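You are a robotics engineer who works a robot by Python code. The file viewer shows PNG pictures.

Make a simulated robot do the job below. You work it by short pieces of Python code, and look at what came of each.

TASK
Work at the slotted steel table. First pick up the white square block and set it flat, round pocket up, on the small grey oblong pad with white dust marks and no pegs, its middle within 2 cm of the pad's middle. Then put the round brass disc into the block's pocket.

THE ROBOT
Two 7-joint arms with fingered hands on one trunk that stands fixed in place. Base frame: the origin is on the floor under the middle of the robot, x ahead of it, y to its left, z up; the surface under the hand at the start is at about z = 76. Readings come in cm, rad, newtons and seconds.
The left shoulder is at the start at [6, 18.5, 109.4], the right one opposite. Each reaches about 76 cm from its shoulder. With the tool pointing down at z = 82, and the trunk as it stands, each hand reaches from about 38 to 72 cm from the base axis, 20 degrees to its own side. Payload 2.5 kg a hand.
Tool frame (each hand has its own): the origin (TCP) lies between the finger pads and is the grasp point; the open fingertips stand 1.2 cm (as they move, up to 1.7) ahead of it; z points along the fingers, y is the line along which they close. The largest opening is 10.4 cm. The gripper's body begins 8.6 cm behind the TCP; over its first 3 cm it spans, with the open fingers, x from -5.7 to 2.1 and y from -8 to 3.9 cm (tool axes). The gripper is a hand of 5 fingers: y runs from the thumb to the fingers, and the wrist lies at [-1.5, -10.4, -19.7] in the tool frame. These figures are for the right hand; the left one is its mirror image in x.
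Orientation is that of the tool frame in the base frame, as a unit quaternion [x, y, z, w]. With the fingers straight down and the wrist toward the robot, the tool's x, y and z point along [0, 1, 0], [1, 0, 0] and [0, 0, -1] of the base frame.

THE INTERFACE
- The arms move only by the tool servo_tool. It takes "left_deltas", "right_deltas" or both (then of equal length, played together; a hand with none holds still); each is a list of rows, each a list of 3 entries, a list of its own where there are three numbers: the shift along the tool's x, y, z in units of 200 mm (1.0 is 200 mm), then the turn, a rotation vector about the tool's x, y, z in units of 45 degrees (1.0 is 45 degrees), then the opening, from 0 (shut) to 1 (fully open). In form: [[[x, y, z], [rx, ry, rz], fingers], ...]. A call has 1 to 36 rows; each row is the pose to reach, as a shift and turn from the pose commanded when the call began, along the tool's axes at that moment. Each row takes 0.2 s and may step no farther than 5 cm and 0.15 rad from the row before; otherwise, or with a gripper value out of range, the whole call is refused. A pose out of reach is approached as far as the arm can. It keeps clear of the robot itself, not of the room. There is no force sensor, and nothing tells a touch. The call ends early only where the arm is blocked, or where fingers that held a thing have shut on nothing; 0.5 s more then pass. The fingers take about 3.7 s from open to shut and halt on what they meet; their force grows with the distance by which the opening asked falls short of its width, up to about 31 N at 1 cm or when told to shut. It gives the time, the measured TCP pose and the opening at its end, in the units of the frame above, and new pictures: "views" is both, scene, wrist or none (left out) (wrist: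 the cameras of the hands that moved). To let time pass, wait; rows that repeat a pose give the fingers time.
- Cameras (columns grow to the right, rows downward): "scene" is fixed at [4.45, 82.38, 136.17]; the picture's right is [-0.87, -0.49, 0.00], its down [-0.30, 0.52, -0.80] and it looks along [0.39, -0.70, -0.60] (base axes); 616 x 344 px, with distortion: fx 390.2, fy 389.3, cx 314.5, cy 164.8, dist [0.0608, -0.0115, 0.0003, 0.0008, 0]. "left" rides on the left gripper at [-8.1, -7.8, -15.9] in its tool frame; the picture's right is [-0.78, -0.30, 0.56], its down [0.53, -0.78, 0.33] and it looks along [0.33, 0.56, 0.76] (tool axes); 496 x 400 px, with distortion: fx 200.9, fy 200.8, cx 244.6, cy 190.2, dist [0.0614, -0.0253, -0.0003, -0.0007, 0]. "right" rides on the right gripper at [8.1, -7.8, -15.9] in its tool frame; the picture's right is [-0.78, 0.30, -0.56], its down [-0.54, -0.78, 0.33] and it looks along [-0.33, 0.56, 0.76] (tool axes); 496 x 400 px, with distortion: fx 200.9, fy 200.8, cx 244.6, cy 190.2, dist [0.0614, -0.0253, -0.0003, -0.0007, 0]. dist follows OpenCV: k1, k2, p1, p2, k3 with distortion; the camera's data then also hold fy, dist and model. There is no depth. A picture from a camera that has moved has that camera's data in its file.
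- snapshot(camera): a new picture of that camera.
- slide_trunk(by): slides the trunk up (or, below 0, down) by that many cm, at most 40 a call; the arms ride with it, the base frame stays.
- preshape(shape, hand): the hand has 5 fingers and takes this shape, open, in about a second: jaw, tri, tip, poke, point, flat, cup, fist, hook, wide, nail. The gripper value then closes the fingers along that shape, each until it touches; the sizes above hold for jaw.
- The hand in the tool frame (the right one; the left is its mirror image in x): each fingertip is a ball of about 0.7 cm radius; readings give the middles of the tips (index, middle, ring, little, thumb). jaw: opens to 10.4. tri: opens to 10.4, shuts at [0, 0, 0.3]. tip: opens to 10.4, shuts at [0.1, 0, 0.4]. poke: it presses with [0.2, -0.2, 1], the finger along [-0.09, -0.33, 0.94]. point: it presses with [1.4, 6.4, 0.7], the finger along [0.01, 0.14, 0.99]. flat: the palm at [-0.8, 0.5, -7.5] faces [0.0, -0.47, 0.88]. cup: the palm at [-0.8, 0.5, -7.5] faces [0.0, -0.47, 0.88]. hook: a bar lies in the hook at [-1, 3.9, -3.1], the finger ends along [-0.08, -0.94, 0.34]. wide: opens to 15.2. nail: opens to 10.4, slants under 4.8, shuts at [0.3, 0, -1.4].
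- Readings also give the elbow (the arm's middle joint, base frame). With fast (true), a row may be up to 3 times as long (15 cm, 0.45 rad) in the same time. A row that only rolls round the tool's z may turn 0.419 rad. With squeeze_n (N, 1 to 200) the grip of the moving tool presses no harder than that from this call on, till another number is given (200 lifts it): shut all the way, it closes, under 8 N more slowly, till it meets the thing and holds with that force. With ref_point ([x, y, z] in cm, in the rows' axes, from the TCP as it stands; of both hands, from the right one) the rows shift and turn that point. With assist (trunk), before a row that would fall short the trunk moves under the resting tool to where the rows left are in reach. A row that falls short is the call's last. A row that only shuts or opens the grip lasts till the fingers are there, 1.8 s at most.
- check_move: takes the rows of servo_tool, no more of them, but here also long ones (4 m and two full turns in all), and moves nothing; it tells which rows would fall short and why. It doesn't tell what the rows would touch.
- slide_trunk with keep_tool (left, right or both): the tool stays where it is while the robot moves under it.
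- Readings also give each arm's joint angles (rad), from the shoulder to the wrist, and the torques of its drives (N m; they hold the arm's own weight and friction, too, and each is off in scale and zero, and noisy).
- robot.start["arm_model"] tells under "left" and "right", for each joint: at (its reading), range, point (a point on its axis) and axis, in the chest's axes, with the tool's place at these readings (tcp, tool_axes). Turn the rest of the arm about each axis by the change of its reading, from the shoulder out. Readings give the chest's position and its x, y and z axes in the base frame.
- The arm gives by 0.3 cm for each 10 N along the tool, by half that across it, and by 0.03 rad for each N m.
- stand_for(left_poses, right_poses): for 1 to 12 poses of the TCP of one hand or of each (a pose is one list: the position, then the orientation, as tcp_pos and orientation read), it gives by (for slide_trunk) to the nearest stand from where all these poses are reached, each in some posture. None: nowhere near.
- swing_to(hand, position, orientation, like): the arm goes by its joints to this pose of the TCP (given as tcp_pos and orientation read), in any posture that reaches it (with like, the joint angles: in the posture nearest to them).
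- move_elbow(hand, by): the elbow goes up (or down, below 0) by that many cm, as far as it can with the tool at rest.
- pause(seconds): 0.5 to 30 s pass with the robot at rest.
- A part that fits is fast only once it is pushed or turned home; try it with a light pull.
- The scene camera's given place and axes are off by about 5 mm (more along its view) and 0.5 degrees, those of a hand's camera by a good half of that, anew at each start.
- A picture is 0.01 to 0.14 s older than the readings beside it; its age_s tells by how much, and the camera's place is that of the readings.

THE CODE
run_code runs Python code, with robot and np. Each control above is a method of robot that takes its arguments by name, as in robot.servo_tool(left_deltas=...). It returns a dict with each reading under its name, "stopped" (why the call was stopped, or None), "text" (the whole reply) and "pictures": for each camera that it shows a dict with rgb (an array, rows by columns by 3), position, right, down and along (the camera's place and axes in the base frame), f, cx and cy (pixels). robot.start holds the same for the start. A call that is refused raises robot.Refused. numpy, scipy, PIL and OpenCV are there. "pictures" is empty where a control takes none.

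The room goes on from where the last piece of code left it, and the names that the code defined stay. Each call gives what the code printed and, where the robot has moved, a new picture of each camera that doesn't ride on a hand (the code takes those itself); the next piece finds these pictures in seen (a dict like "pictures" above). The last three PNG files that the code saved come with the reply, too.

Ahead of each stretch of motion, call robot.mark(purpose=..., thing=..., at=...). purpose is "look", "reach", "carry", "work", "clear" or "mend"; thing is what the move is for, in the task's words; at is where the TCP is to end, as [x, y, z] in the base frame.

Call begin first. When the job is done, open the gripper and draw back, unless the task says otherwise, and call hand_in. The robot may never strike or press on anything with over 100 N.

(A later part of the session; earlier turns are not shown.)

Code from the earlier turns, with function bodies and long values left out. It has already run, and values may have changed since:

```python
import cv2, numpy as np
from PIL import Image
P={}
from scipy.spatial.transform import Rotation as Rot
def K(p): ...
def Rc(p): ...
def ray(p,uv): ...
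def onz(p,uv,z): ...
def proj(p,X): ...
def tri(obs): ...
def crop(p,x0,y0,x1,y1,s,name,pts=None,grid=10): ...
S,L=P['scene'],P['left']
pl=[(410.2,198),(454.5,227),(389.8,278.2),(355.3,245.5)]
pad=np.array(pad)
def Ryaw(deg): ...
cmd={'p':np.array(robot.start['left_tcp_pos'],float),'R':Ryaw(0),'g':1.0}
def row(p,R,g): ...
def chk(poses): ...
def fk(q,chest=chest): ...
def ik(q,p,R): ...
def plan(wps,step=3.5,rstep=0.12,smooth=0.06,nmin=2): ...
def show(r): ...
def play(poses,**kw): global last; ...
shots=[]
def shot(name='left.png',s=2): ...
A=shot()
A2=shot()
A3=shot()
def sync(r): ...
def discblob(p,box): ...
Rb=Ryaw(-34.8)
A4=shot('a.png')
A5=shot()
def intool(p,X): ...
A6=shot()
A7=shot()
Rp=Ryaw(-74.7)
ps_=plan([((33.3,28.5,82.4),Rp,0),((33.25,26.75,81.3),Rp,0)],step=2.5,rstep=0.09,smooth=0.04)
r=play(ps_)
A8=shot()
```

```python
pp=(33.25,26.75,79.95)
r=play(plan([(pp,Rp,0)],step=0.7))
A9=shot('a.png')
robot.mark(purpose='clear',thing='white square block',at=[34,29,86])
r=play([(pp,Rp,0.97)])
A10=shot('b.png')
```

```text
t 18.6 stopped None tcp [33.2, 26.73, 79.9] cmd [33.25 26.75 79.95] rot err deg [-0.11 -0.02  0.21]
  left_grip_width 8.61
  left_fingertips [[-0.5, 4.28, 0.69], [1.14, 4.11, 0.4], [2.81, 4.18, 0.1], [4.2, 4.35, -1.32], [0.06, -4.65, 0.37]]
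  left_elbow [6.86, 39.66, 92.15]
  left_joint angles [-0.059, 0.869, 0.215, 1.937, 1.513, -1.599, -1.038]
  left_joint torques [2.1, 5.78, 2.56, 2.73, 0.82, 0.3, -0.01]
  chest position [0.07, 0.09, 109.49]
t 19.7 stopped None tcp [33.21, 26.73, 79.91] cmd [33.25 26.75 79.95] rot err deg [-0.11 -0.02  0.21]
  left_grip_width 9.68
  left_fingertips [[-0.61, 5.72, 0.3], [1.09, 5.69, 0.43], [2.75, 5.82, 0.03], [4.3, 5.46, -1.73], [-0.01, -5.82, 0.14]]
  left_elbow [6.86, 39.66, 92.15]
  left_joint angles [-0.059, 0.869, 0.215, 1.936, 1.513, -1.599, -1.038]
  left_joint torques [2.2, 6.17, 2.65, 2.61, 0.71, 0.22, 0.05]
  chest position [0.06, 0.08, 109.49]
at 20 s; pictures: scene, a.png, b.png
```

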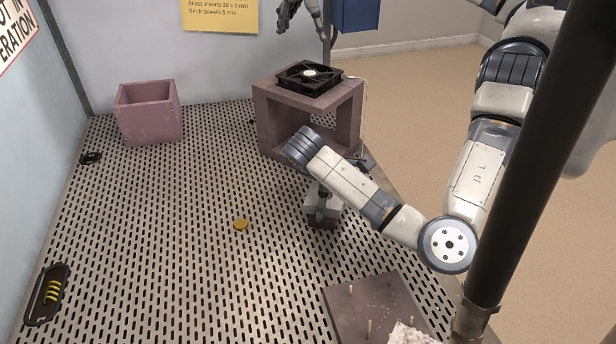

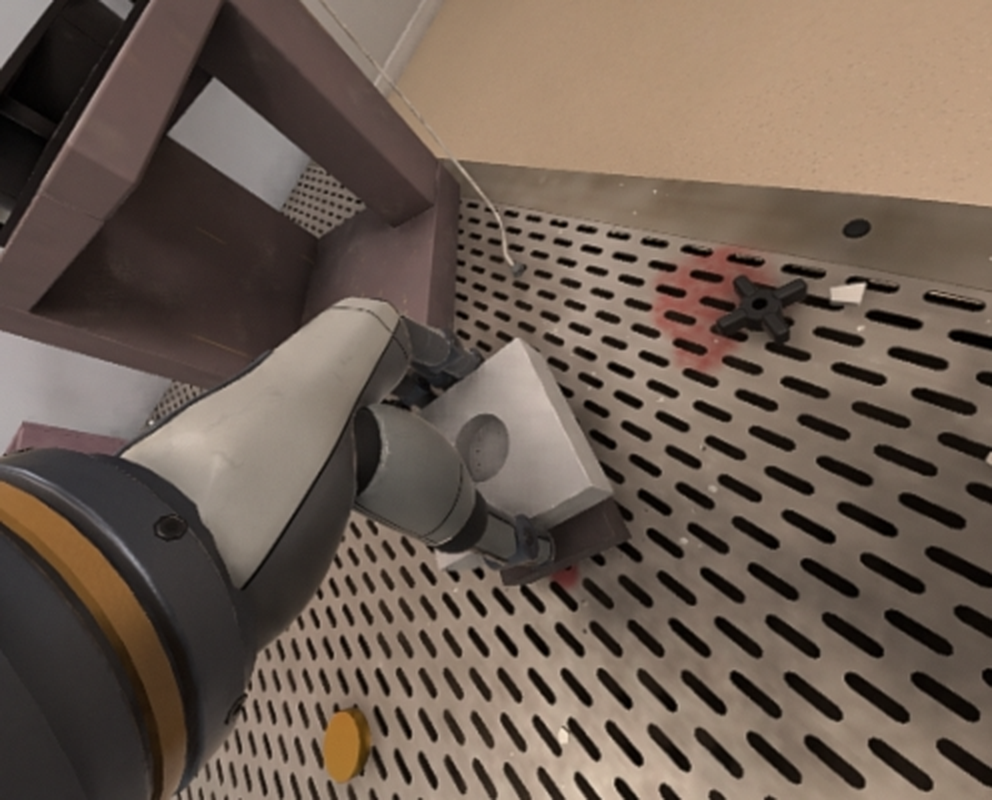

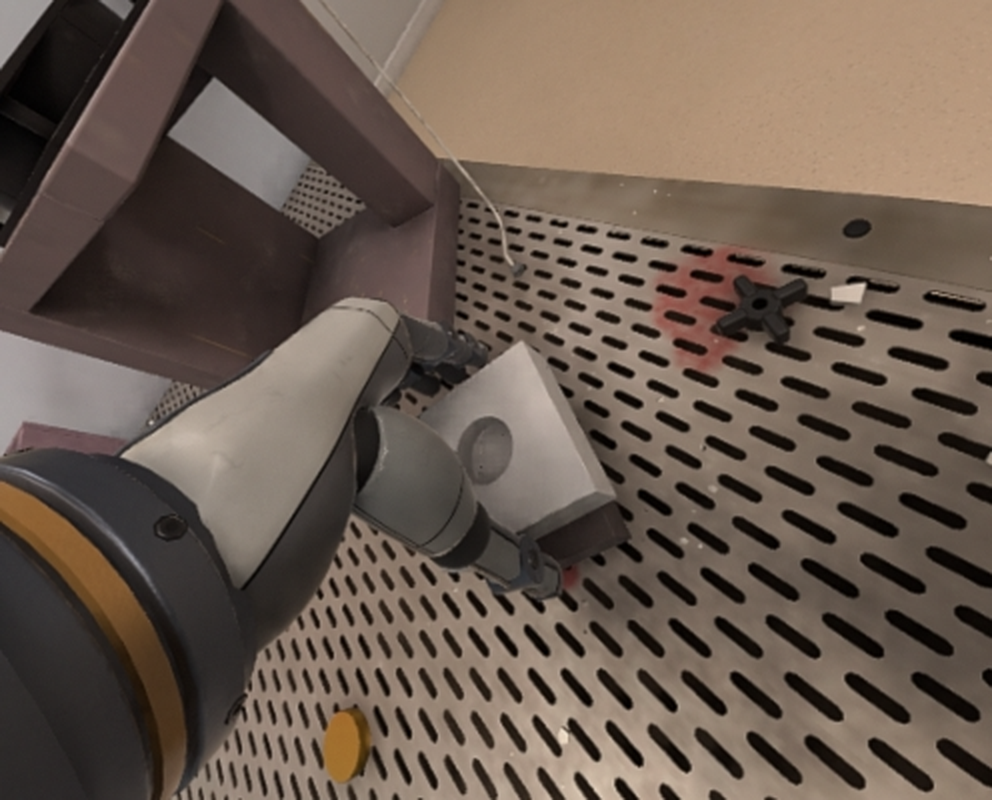

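```python
r=play(plan([((33.25,26.9,84.5),Rp,0.97)],step=2.5))
A11=shot('a.png')
robot.mark(purpose='reach',thing='round brass disc',at=[46.9,39.3,76.5])
r=play(plan([((42,35,84.5),Rp,0.97),((46.9,39.3,81),Rp,0.97)],smooth=0.1))
r=robot.preshape(shape='nail',hand='left');last=r;show(r);cmd['g']=1.0
A12=shot('b.png')
```

```text
t 20.7 stopped None tcp [33.09, 26.93, 84.59] cmd [33.25 26.9  84.5 ] rot err deg [-0.11 -0.02  0.21]
  left_grip_width 9.66
  left_fingertips [[-0.61, 5.72, 0.3], [1.09, 5.69, 0.43], [2.75, 5.82, 0.03], [4.28, 5.34, -1.75], [-0.05, -5.83, 0.19]]
  left_elbow [8.1, 40.32, 93.89]
  left_joint angles [0.01, 0.935, 0.26, 1.983, 1.607, -1.672, -0.935]
  left_joint torques [2.61, 6.34, 2.84, 1.84, 0.72, 0.23, 0.04]
  chest position [0.06, 0.08, 109.49]
t 22.8 stopped None tcp [46.81, 39.33, 80.77] cmd [46.9 39.3 81. ] rot err deg [-0.02  0.11  0.1 ]
  left_grip_width 9.66
  left_fingertips [[-0.61, 5.72, 0.3], [1.09, 5.69, 0.43], [2.75, 5.82, 0.03], [4.29, 5.53, -1.74], [-0.05, -5.83, 0.19]]
  left_elbow [22.78, 37.62, 99.5]
  left_joint angles [0.932, 0.801, -0.286, 0.695, 1.344, -1.754, -1.651]
  left_joint torques [5.29, 4.24, 1.81, 3.74, 0.81, -0.07, 0.05]
  chest position [0.06, 0.08, 109.49]
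t 23.7 stopped None tcp [46.81, 39.33, 80.77] cmd [46.9 39.3 81. ] rot err deg [-0.11 -0.02  0.1 ]
  left_grip_width 9.9
  left_fingertips [[-0.07, 5.77, 0.22], [0.8, -0.29, -4.31], [2.44, -0.88, -5.0], [3.71, -0.9, -5.64], [-0.01, -5.89, 0.2]]
  left_elbow [22.76, 37.39, 99.52]
  left_joint angles [0.929, 0.803, -0.284, 0.7, 1.344, -1.754, -1.648]
  left_joint torques [5.19, 4.78, 2.07, 3.57, 0.8, -0.11, 0.0]
  chest position [0.06, 0.08, 109.49]
at 24 s; pictures: scene, a.png, b.png
```

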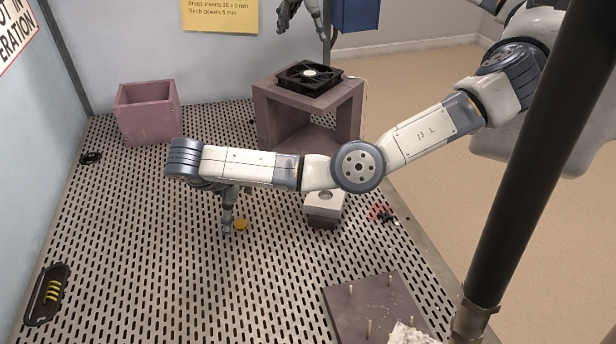

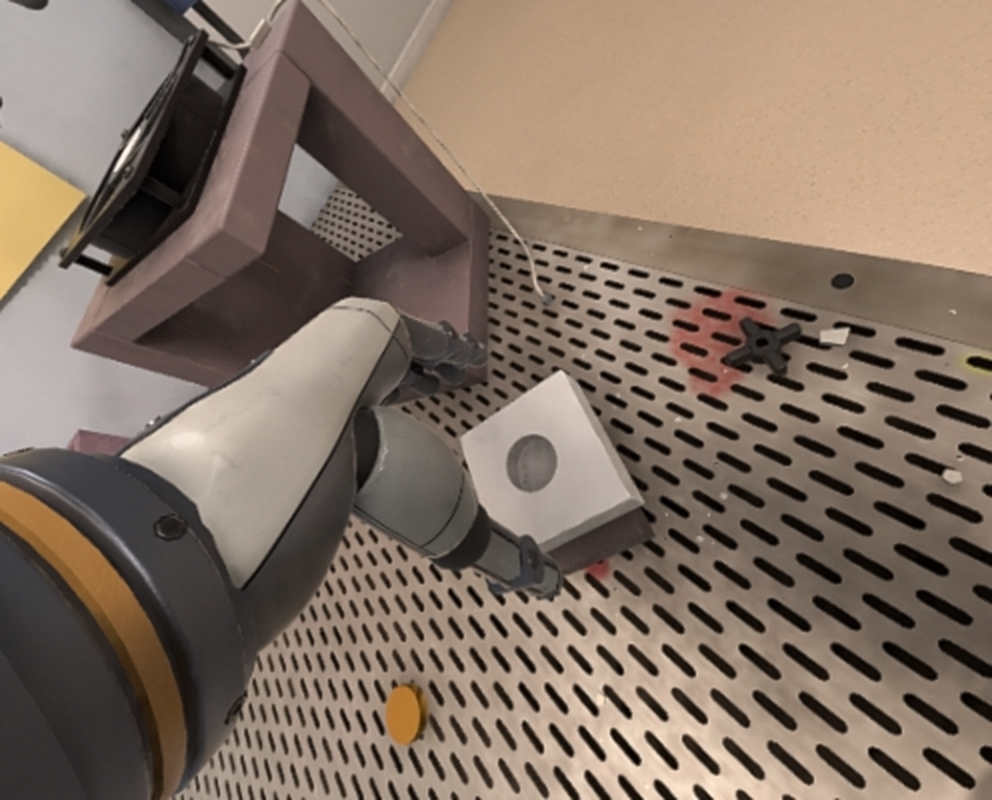

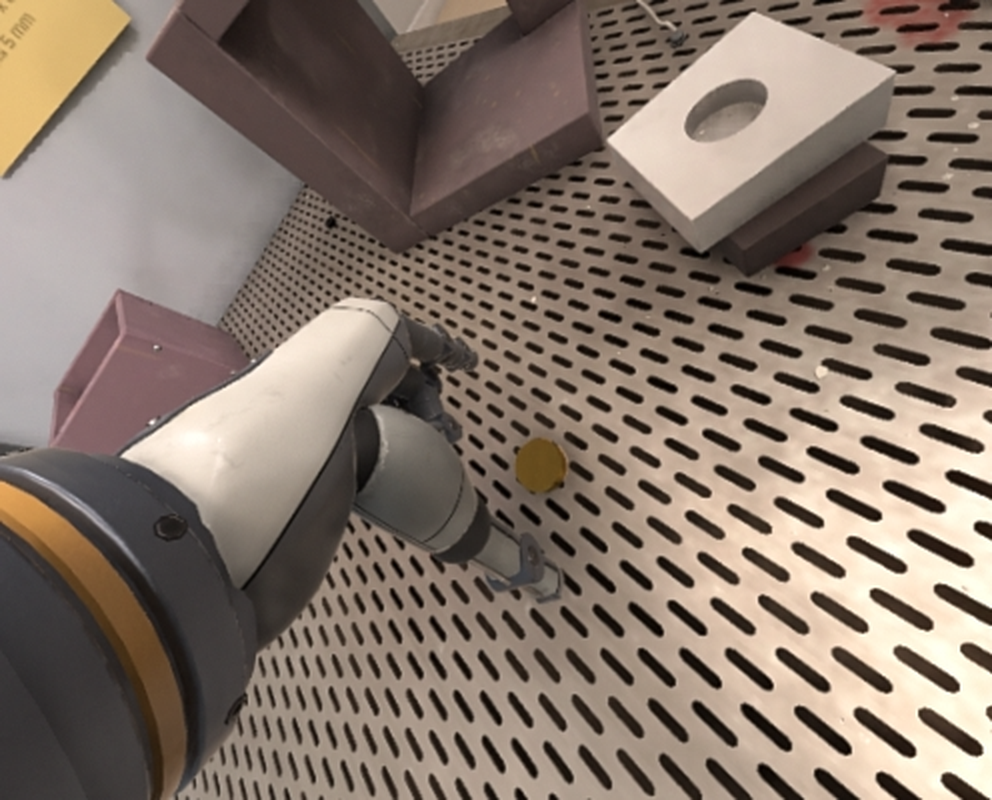

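```python
from scipy.ndimage import map_coordinates
from scipy.optimize import least_squares
ang=np.linspace(0,2*np.pi,72,endpoint=False)
def circ(c,r,dz=0,n=ang): return np.c_[c[0]+r*np.cos(n),c[1]+r*np.sin(n),np.full(len(n),c[2]+dz)]
def disc_edge(p,c):
    uv=proj(p,np.r_[circ(c,1.5,.4),circ(c,1.5,-.4)]);x0,y0=(uv.min(0)-7).astype(int);x1,y1=(uv.max(0)+8).astype(int)
    y1=min(y1,400);s=6
    im=cv2.resize(p['rgb'][y0:y1,x0:x1].astype(np.float32),None,fx=s,fy=s,interpolation=cv2.INTER_CUBIC)
    f=(im[...,0]-im[...,2])/(im.sum(2)+20)
    m=(f>0.225).astype(np.uint8)
    cs,_=cv2.findContours(m,cv2.RETR_EXTERNAL,cv2.CHAIN_APPROX_NONE);cc=max(cs,key=len)[:,0].astype(float)
    cc=cc[np.linspace(0,len(cc)-1,40,endpoint=False).astype(int)]
    return (cc+.5)/s-.5+[x0,y0]
def polyd(poly,pts):
    a=poly;b=np.roll(poly,-1,0);d=b-a;n=np.c_[d[:,1],-d[:,0]];n/=np.linalg.norm(n,axis=1)[:,None]+1e-12
    if ((a-a.mean(0))*n).sum()<0:n=-n
    return ((pts[:,None]-a[None])*n[None]).sum(2).max(1)
from scipy.spatial import ConvexHull
def hull(uv): return uv[ConvexHull(uv).vertices]
def pocket_edge(p,c,keep=None,w=4):
    uv=proj(p,circ(c,1.6,0,ang[::2]));m=uv.mean(0);g=p['rgb'].astype(float).mean(2);out=[]
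    for q in uv:
        d=(q-m)/np.linalg.norm(q-m);t=np.linspace(-w,w,81);pts=q+t[:,None]*d
        v=map_coordinates(g,[pts[:,1],pts[:,0]],order=3);gr=np.gradient(v);i=gr.argmax()
        if 3<i<77 and (keep is None or keep(pts[i])): out.append(pts[i])
    return np.array(out)
dc=np.array([46.94,39.2,76.35])
dviews=[L,A,A2,A3,A4,A5,A7,A8,A9,A11,A12]
dE=[disc_edge(p,dc) for p in dviews]
pc=tri([(A11,(265.8,231)),(A12,(363,54.5))]);print(pc);pc=pc[0]
pviews=[A10,A11,A12];pE=[pocket_edge(A10,pc,lambda q:q[0]>239 or q[1]<222),pocket_edge(A11,pc),pocket_edge(A12,pc)]
def tile(p,pts,s=6,h=26):
    m=pts.mean(0).astype(int);im=cv2.copyMakeBorder(p['rgb'],40,40,40,40,0)[m[1]-h+40:m[1]+h+40,m[0]-h+40:m[0]+h+40]
    im=cv2.resize(im,None,fx=s,fy=s,interpolation=cv2.INTER_CUBIC)
    for q in pts: cv2.circle(im,tuple(int(v) for v in np.round((q-m+h+.5)*s-.5)),1,(0,0,255),-1)
    return im
T=[tile(p,e) for p,e in zip(dviews+pviews,dE+pE)];T.append(T[0]*0)
Image.fromarray(np.vstack([np.hstack(T[i:i+5]) for i in (0,5,10)])).save('a.png')
crop(A12,295,0,455,145,6,'b.png')
crop(A11,220,175,340,300,8,'c.png')
```

```text
(array([33.08, 26.57, 80.68]), [0.06168962563742165, 0.06168962563743481])
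at 24 s; pictures: a.png, b.png, c.png
```

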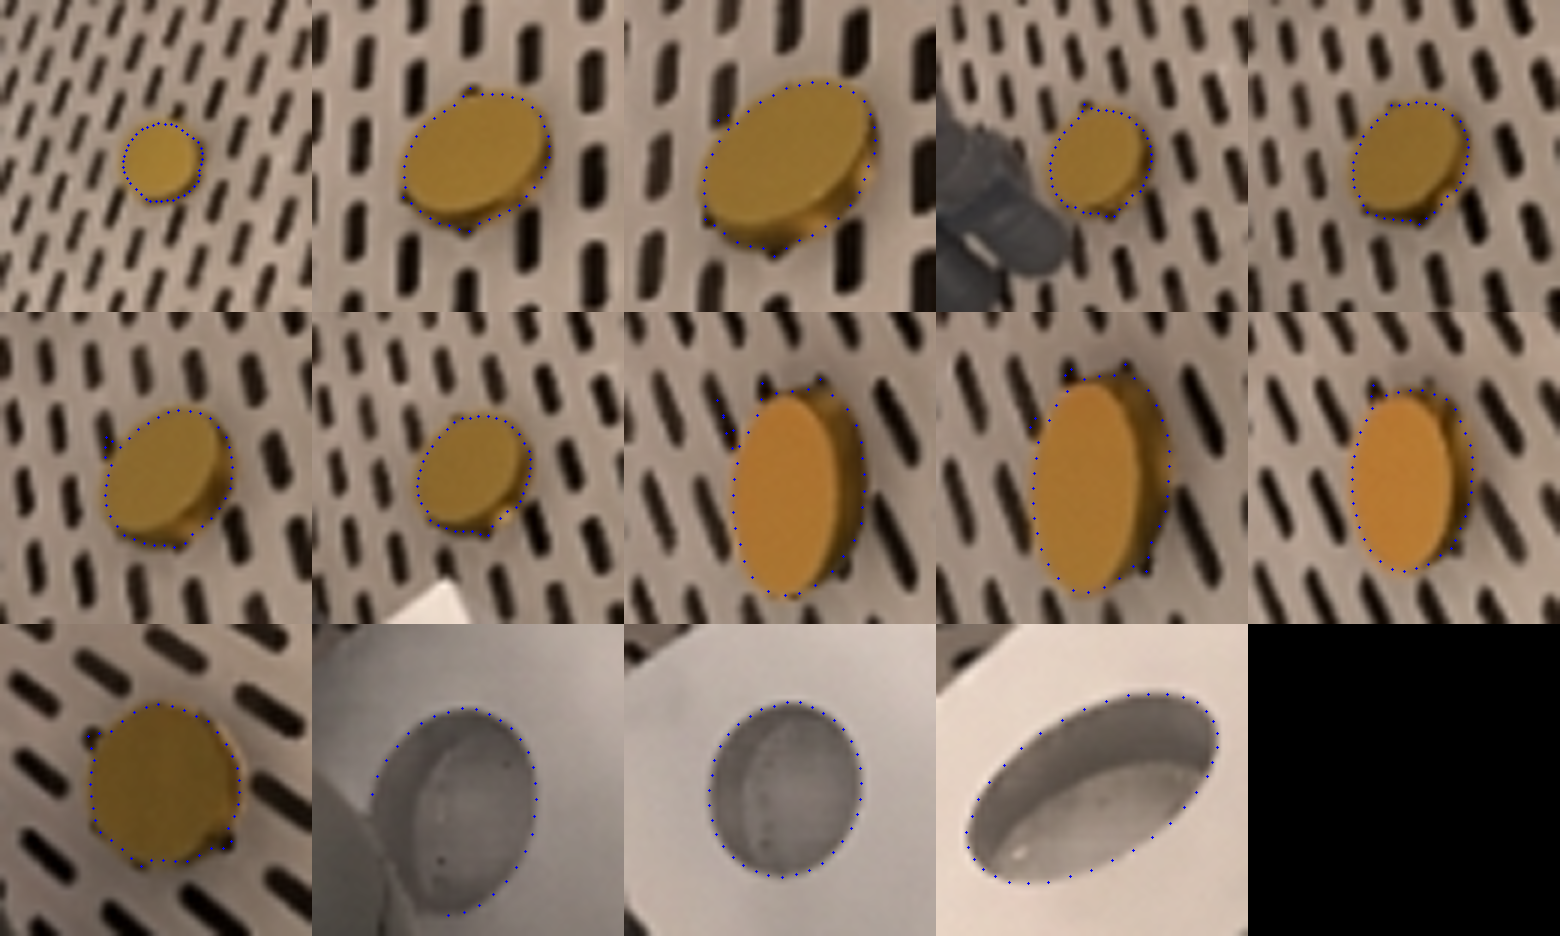

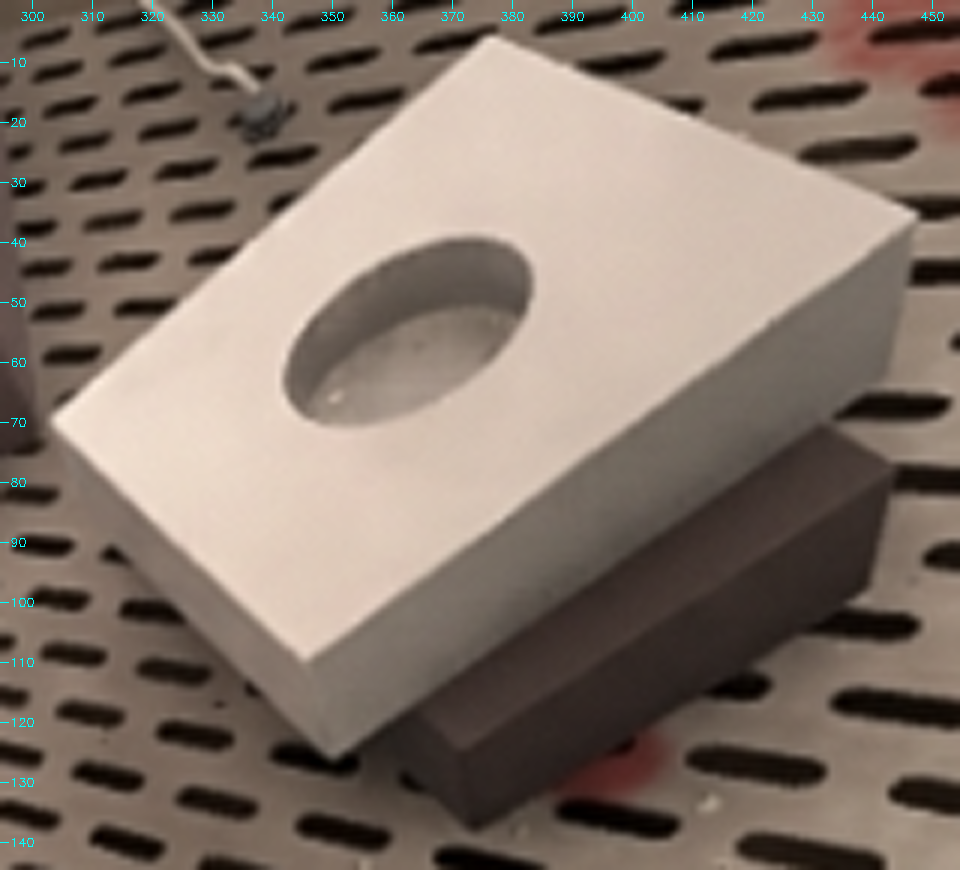

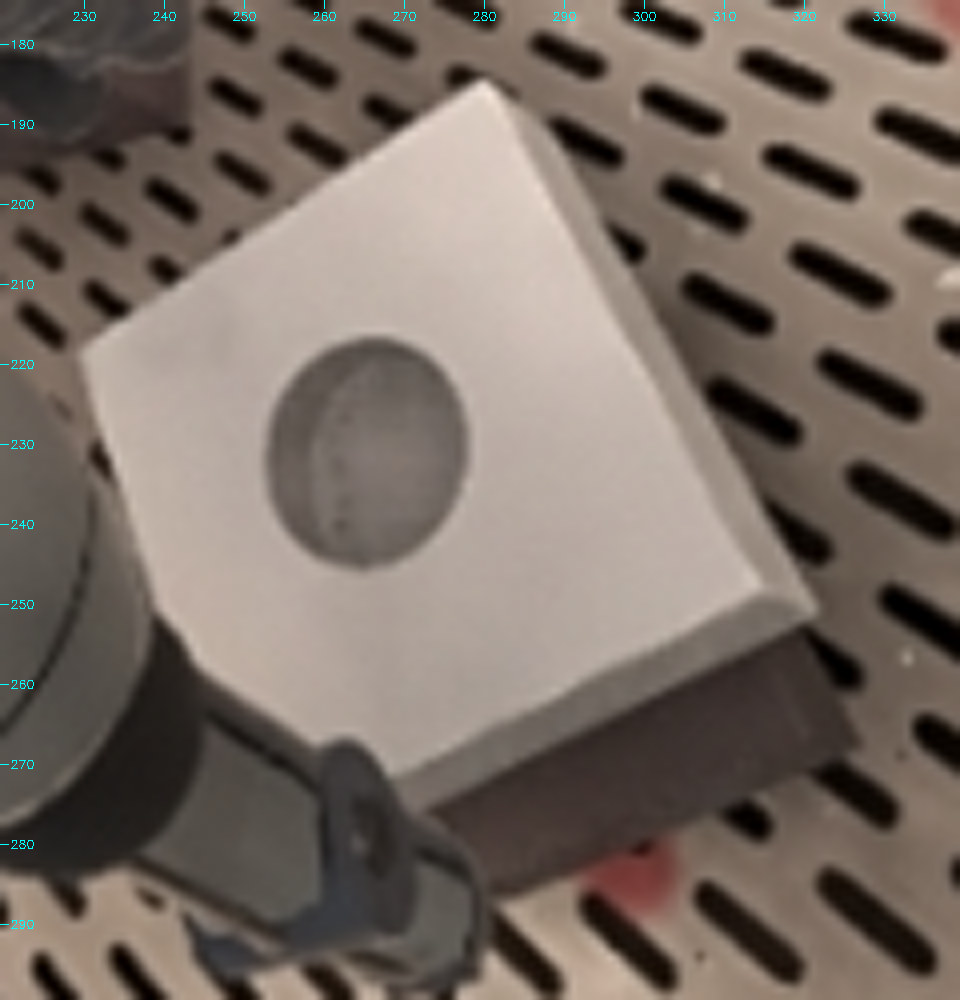

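```python
L['tcp']=np.array(robot.start['left_tcp_pos']);L['quat']=np.array(robot.start['left_orientation'])
views=[L]+shots
vid=lambda p:[i for i,v in enumerate(views) if v is p][0]
ptobs={'t1':[(L,pl[3]),(A3,(351.8,147.3)),(A7,(382.3,103.5)),(A6,(386.5,55.7)),(A12,(371.5,125))],
 't2':[(L,pl[2]),(A3,(420.8,142.8)),(A7,(470,90.5)),(A6,(494.5,29.7)),(A12,(443.8,77.3))],
 'b1':[(A3,(354.8,156.2)),(A7,(383,118)),(A6,(387.3,78.3)),(A12,(374,138.5))],
 'b2':[(A3,(418.5,154.3)),(A7,(463.7,108.8)),(A6,(486,58.7)),(A12,(439.7,97.7)),(A11,(327.2,267.5))]}
names=list(ptobs)
blkobs=[(A12,0,(376.8,5)),(A12,1,(448,35.3)),(A12,2,(345.8,110)),(A12,3,(302.8,69.8)),(A11,0,(280.3,184)),(A11,1,(315.2,248)),(A11,3,(229.3,218.5))]
def cam(p,m,n=np.zeros(6)):
    Rt=Rot.from_quat(p['quat']).as_matrix();q=dict(p)
    q['position']=p['position']+Rt@m[:3]+n[:3]
    Rr=Rot.from_rotvec(Rt@m[3:]+n[3:]).as_matrix()
    for k in('right','down','along'):q[k]=Rr@p[k]
    return q
def blk(c,th,h=3.95): return c+np.array([[-h,h,0],[-h,-h,0],[h,-h,0],[h,h,0]])@Ryaw(th).T
def dsil(q,c,r=1.5): return hull(proj(q,np.r_[circ(c,r,.4),circ(c,r,-.4)]))
def res(x):
    m=x[:6];d=x[6:9];c=x[9:12];th=x[12];rd,rp=x[13:15];X=x[15:27].reshape(4,3);N=x[27:].reshape(-1,6)
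    C=[cam(v,m,n) for v,n in zip(views,N)]
    o=[m[:3]/.25,m[3:]/.005,(N[:,:3]/.07).ravel(),(N[:,3:]/.003).ravel(),[(rd-1.5)/.03,(rp-1.6)/.03]]
    for p,e in zip(dviews,dE): o.append(np.tanh(polyd(dsil(C[vid(p)],d,rd),e)/.8)*.8/.8)
    for p,e in zip(pviews,pE): o.append(polyd(hull(proj(C[vid(p)],circ(c,rp))),e)/.4)
    for i,k in enumerate(names):
        for p,uv in ptobs[k]: o.append((proj(C[vid(p)],X[i])[0]-uv)/.5)
    Bk=blk(c,th)
    for p,i,uv in blkobs:o.append((proj(C[vid(p)],Bk[i])[0]-uv)/.5)
    return np.concatenate(o)
x0=np.r_[np.zeros(6),dc,pc,-74.7,1.5,1.6,np.concatenate([tri(ptobs[k])[0] for k in names]),np.zeros(6*len(views))]
sol=least_squares(res,x0,x_scale='jac',max_nfev=25);x=sol.x
sd=np.sqrt(np.diag(np.linalg.inv(sol.jac.T@sol.jac)))
print(sol.cost,len(sol.fun));print('mount',x[:3],np.degrees(x[3:6]),sd[:3]);print('disc',x[6:9],sd[6:9],'pocket',x[9:13],sd[9:12],x[13:15]);print(x[15:27].reshape(4,3))
N=x[27:].reshape(-1,6);print(np.c_[N[:,:3],np.degrees(N[:,3:])])
for v,n in zip(views,N):
    q=cam(v,x[:6],n);print(intool(v,q['position']),intool(v,v['position']))
```

```text
65.07962520585606 677
mount [ 0.13 -0.31  0.  ] [0.04 0.13 0.16] [0.1  0.1  0.25]
disc [46.85 39.4  76.09] [0.12 0.12 0.27] pocket [ 33.21  26.92  80.76 -73.88] [0.1  0.1  0.26] [1.39 1.59]
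[[34.35 32.54 78.17]
 [28.8  31.05 78.21]
 [34.33 32.59 75.9 ]
 [28.78 31.03 75.83]]
[[-0.01 -0.05  0.   -0.2   0.04 -0.06]
 [-0.01 -0.01  0.   -0.03  0.02 -0.03]
 [ 0.01  0.04 -0.02  0.1   0.01  0.09]
 [ 0.02  0.01  0.02  0.01 -0.05 -0.  ]
 [-0.02  0.   -0.    0.01  0.03 -0.01]
 [-0.   -0.01  0.01 -0.03 -0.03 -0.01]
 [ 0.02  0.01 -0.03  0.07 -0.03  0.04]
 [-0.01  0.   -0.02  0.06  0.01 -0.03]
 [ 0.03 -0.01  0.02 -0.01 -0.11 -0.04]
 [-0.    0.01 -0.01  0.02  0.01  0.03]
 [-0.02 -0.02 -0.   -0.04  0.01 -0.03]
 [ 0.04  0.   -0.01 -0.03 -0.01  0.02]
 [-0.03  0.01  0.03 -0.01  0.04 -0.02]]
[ -7.72  -8.16 -15.93] [ -7.8   -7.83 -15.93]
[ -7.89  -8.34 -15.9 ] [ -8.    -8.02 -15.9 ]
[ -8.    -8.36 -15.96] [ -8.17  -8.04 -15.97]
[ -8.15  -8.36 -15.85] [ -8.3   -8.05 -15.83]
[ -7.96  -8.36 -16.08] [ -8.08  -8.03 -16.08]
[ -7.97  -8.29 -16.02] [ -8.09  -7.98 -16.01]
[ -7.95  -8.33 -15.93] [ -8.09  -8.03 -15.97]
[ -7.84  -8.31 -15.91] [ -7.96  -7.98 -15.94]
[ -8.04  -8.32 -15.92] [ -8.19  -8.02 -15.9 ]
[ -8.06  -8.24 -15.91] [ -8.19  -7.92 -15.91]
[ -8.09  -8.22 -15.9 ] [ -8.2   -7.92 -15.9 ]
[ -8.03  -8.25 -15.91] [ -8.2   -7.94 -15.92]
[ -8.01  -8.23 -15.97] [ -8.11  -7.9  -15.94]
at 24 s; pictures: none, as the robot has not moved
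```

```python
M=x[:6].copy();dc=x[6:9].copy();pc=x[9:12].copy()
C=[cam(v,M,n) for v,n in zip(views,N)]
def r2(y):
    return np.concatenate([np.tanh(polyd(hull(proj(C[vid(p)],np.r_[circ(y,y[3],y[4]/2),circ(y,y[3],-y[4]/2)])),e)+y[5]) for p,e in zip(dviews,dE)])
s2=least_squares(r2,np.r_[dc,1.45,.7,0]);print(s2.x,s2.cost)
im=Image.fromarray(P['right']['rgb'][0:160,280:496]).resize((216*6,160*6),Image.BICUBIC).rotate(70,Image.BICUBIC,expand=True);im.save('a.png')
y=s2.x
T=[tile(p,proj(C[vid(p)],np.r_[circ(y,1.5,.4,ang[::3]),circ(y,1.5,-.4,ang[::3])]),s=10,h=24) for p in (A2,A8,A12)]
Image.fromarray(np.hstack(T)).save('b.png')
```

```text
[46.87 39.39 76.09  1.51  0.73  0.69] 28.21273263297968
at 24 s; pictures: a.png, b.png
```

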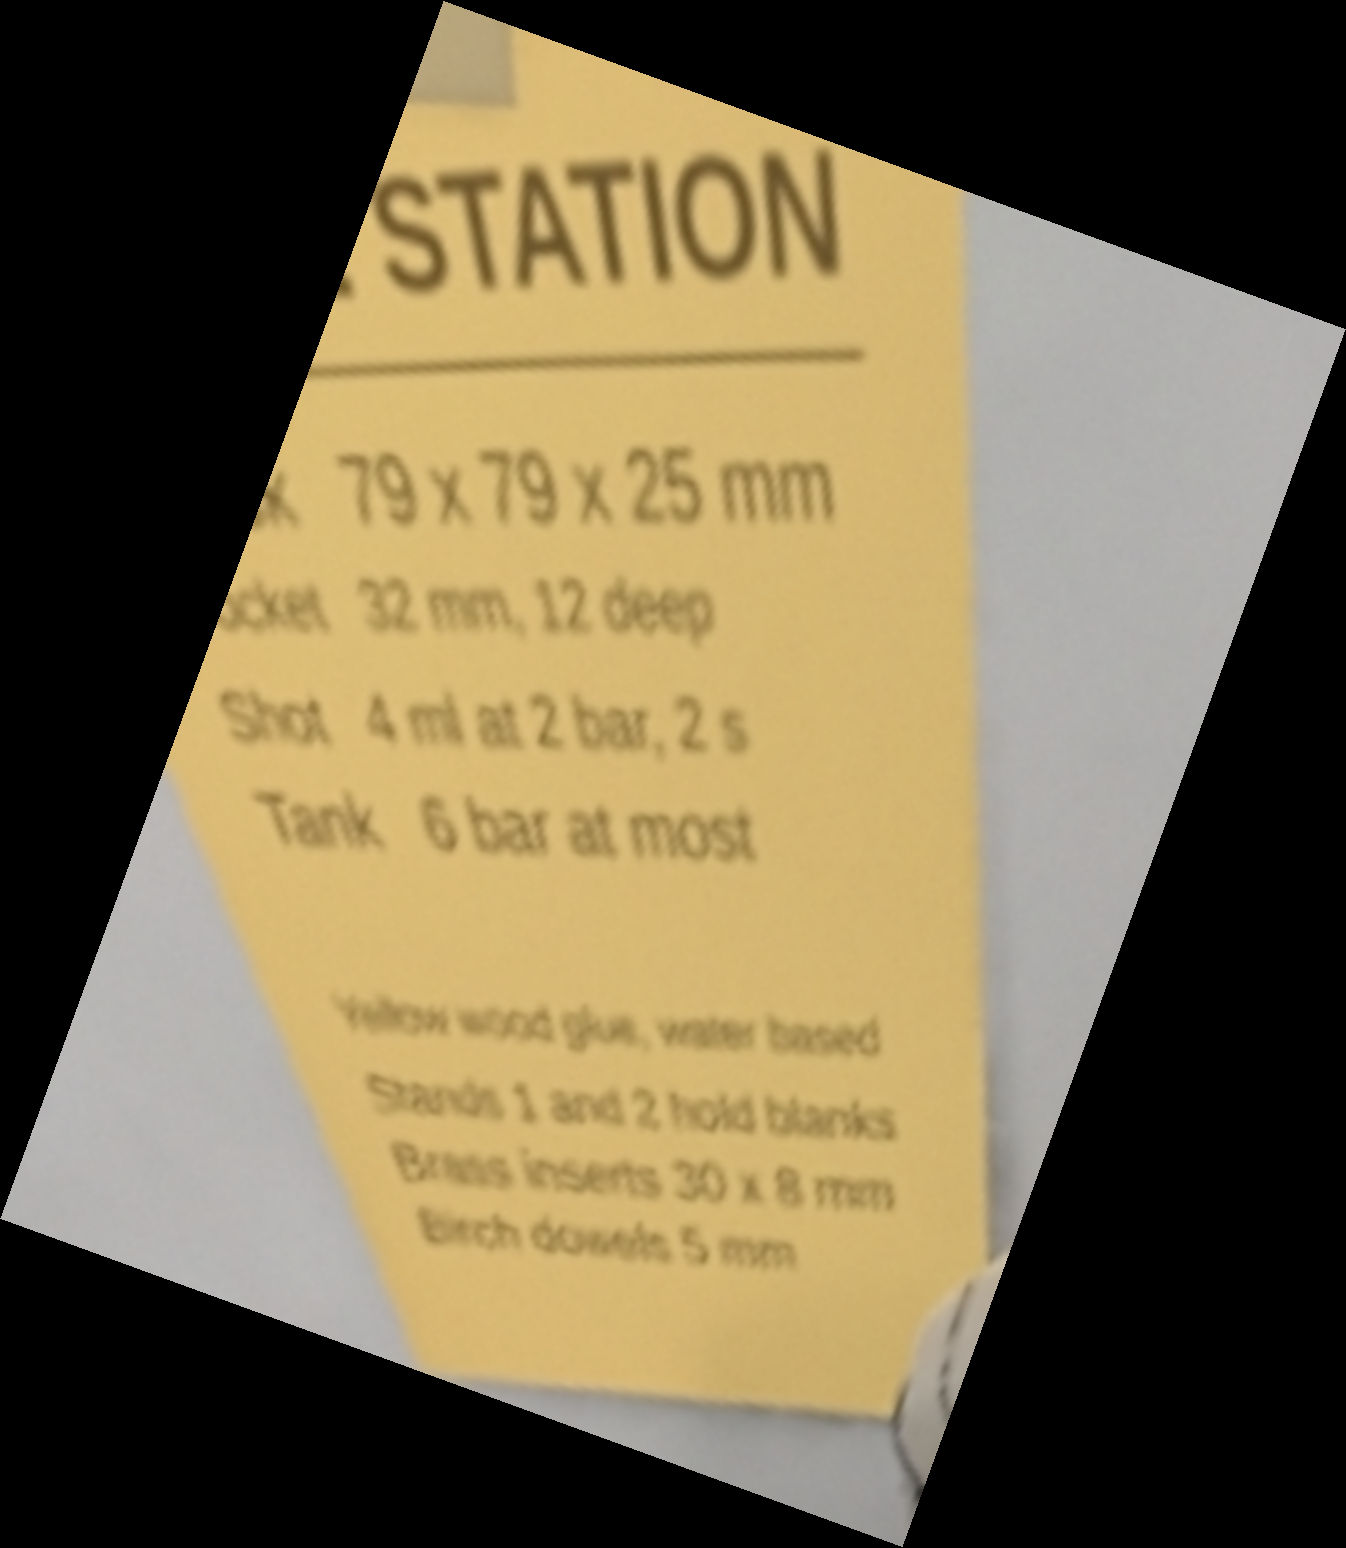

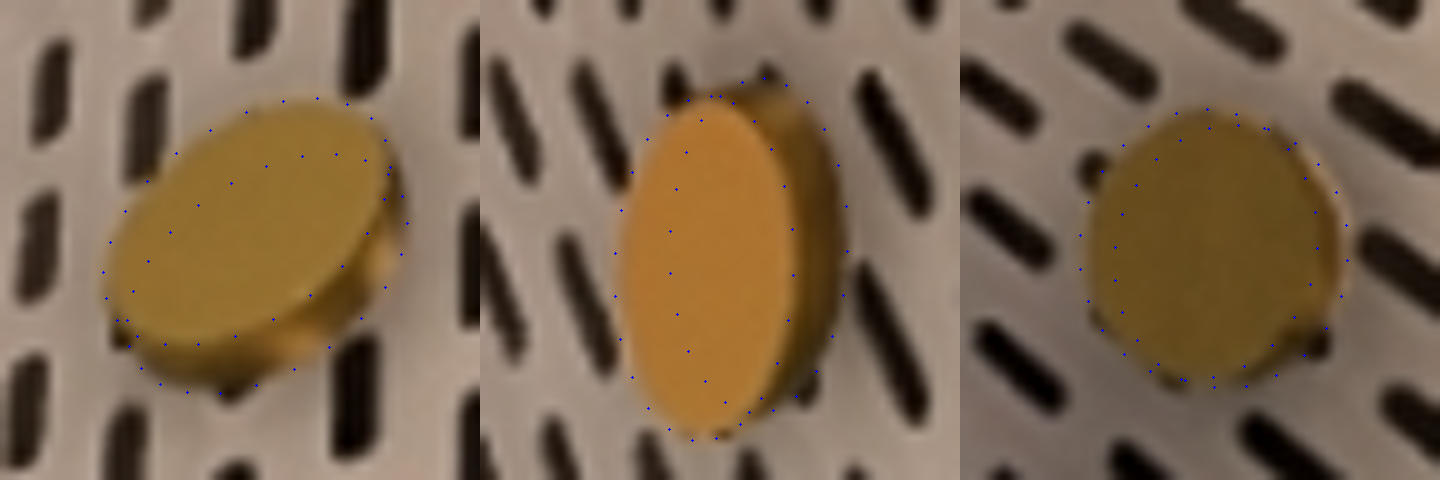

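```python
g0=0.41
p0=cmd['p'].copy();p1=np.array([47.05,39.42,78.6])
ps_=[(p0+(p1-p0)*f,Rp,g0) for f in np.linspace(0,1,10)[1:]]
r=play(ps_)
A13=shot()
def tipsw(p): return p['tcp']+p['tips']@Rot.from_quat(p['quat']).as_matrix().T
print(tipsw(A13))
crop(A13,200,160,320,290,8,'a.png',pts=proj(cam(A13,M),np.r_[tipsw(A13)[[0,4]],circ(dc,1.5,.4,ang[::4])]))
crop(robot.snapshot(camera='scene')['pictures']['scene'],205,180,275,245,12,'b.png')
```

```text
t 25.9 stopped None tcp [46.83, 39.31, 78.39] cmd [47.05 39.42 78.6 ] rot err deg [-0.11 -0.02  0.1 ]
  left_grip_width 4.24
  left_fingertips [[-0.19, 2.87, -1.42], [0.88, -0.42, -4.72], [2.55, -0.67, -5.49], [3.72, -0.85, -6.25], [-0.22, -2.94, -1.37]]
  left_elbow [22.98, 37.06, 99.6]
  left_joint angles [0.932, 0.773, -0.297, 0.613, 1.325, -1.709, -1.717]
  left_joint torques [5.53, 4.96, 1.51, 3.96, 0.9, -0.04, 0.09]
  chest position [0.06, 0.08, 109.49]
[[47.41 36.5  79.82]
 [47.57 39.96 83.11]
 [49.11 40.64 83.88]
 [50.19 41.13 84.64]
 [45.84 42.09 79.75]]
at 26 s; pictures: scene, left.png, a.png, b.png
```

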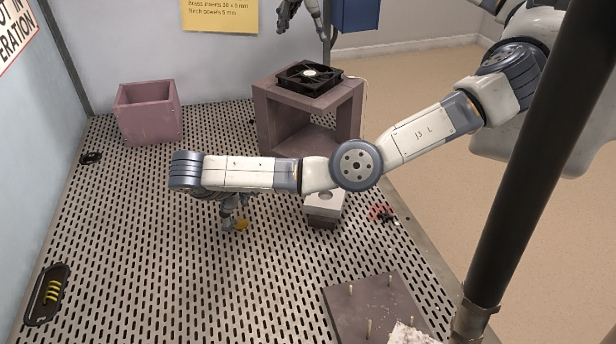

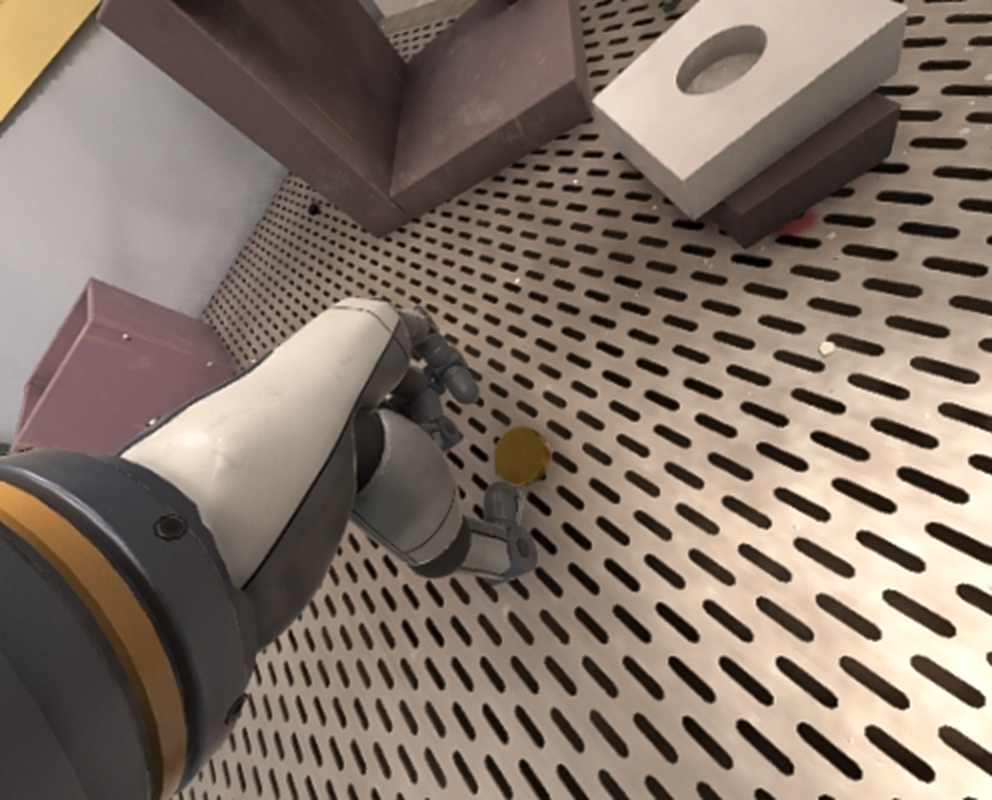

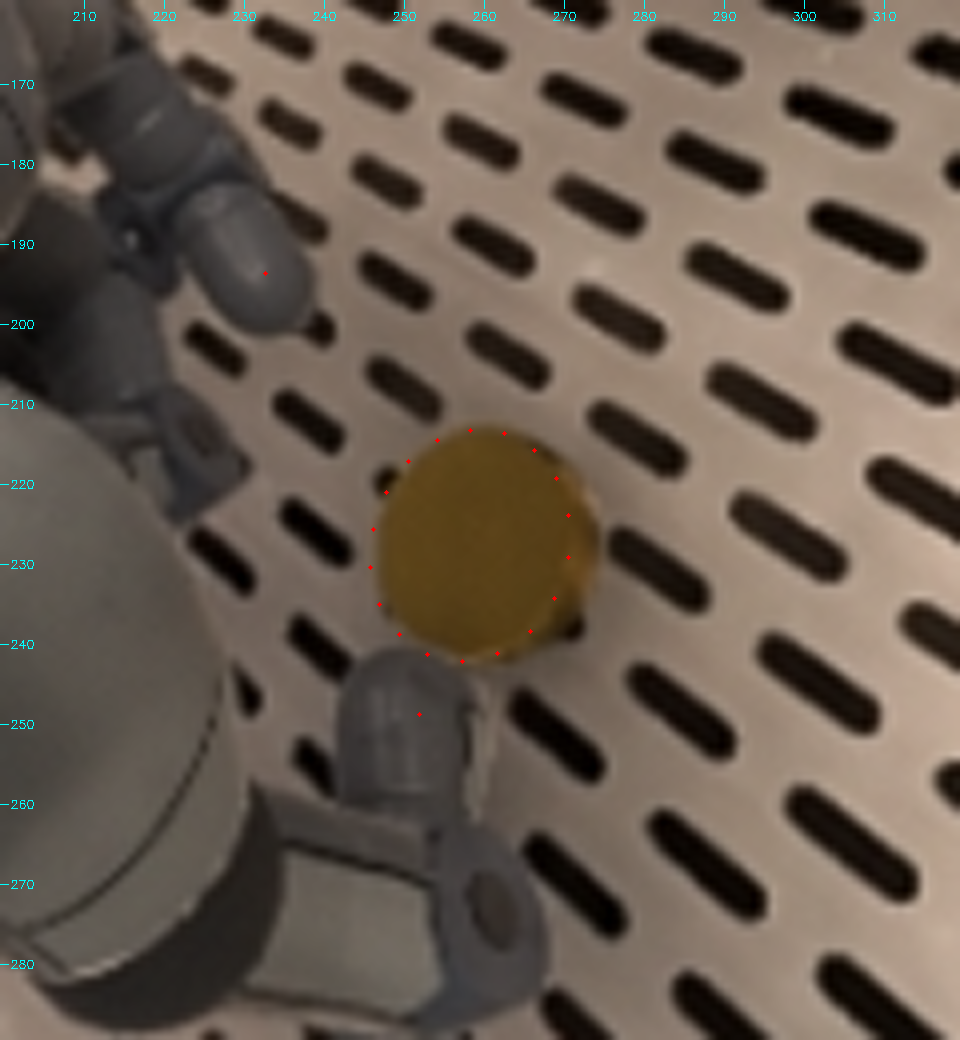

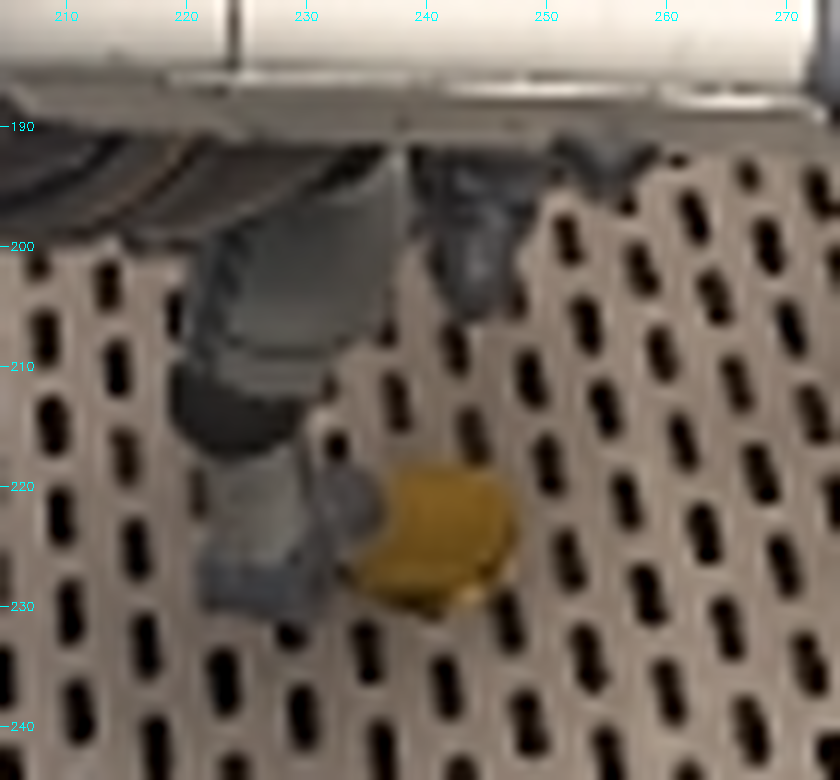

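```python
ps_=plan([((47.17,39.48,75.6),Rp,g0)],step=1.0)
print(robot.check_move(left_deltas=[row(*x) for x in ps_])['text'])
r=play(ps_)
A14=shot()
print(tipsw(A14)[[0,4]],tipsw(A14)[[0,4]].mean(0))
crop(A14,200,160,320,290,8,'a.png',pts=proj(cam(A14,M),np.r_[tipsw(A14)[[0,4]],circ(dc,1.5,.4,ang[::4])]))
crop(robot.snapshot(camera='scene')['pictures']['scene'],205,190,275,255,12,'b.png')
```

```text
every row is in reach
left fingertips at the last pose, as now bent (base frame): [[47.7, 36.7, 76.9], [47.8, 40.1, 80.2], [49.3, 40.8, 81.0], [50.4, 41.2, 81.7], [46.1, 42.2, 76.9]]
t 27.3 stopped None tcp [47.05, 39.45, 75.44] cmd [47.17 39.48 75.6 ] rot err deg [-0.11 -0.02  0.1 ]
  left_grip_width 4.25
  left_fingertips [[-0.19, 2.87, -1.42], [0.88, -0.42, -4.72], [2.55, -0.67, -5.49], [3.72, -0.85, -6.25], [-0.22, -2.94, -1.37]]
  left_elbow [24.16, 36.07, 99.5]
  left_joint angles [0.979, 0.723, -0.321, 0.422, 1.286, -1.642, -1.847]
  left_joint torques [6.04, 3.66, 1.38, 3.63, 0.68, -0.19, -0.05]
  chest position [0.06, 0.08, 109.49]
[[47.63 36.64 76.87]
 [46.06 42.23 76.8 ]] [46.84 39.43 76.83]
at 27 s; pictures: scene, left.png, a.png, b.png
```

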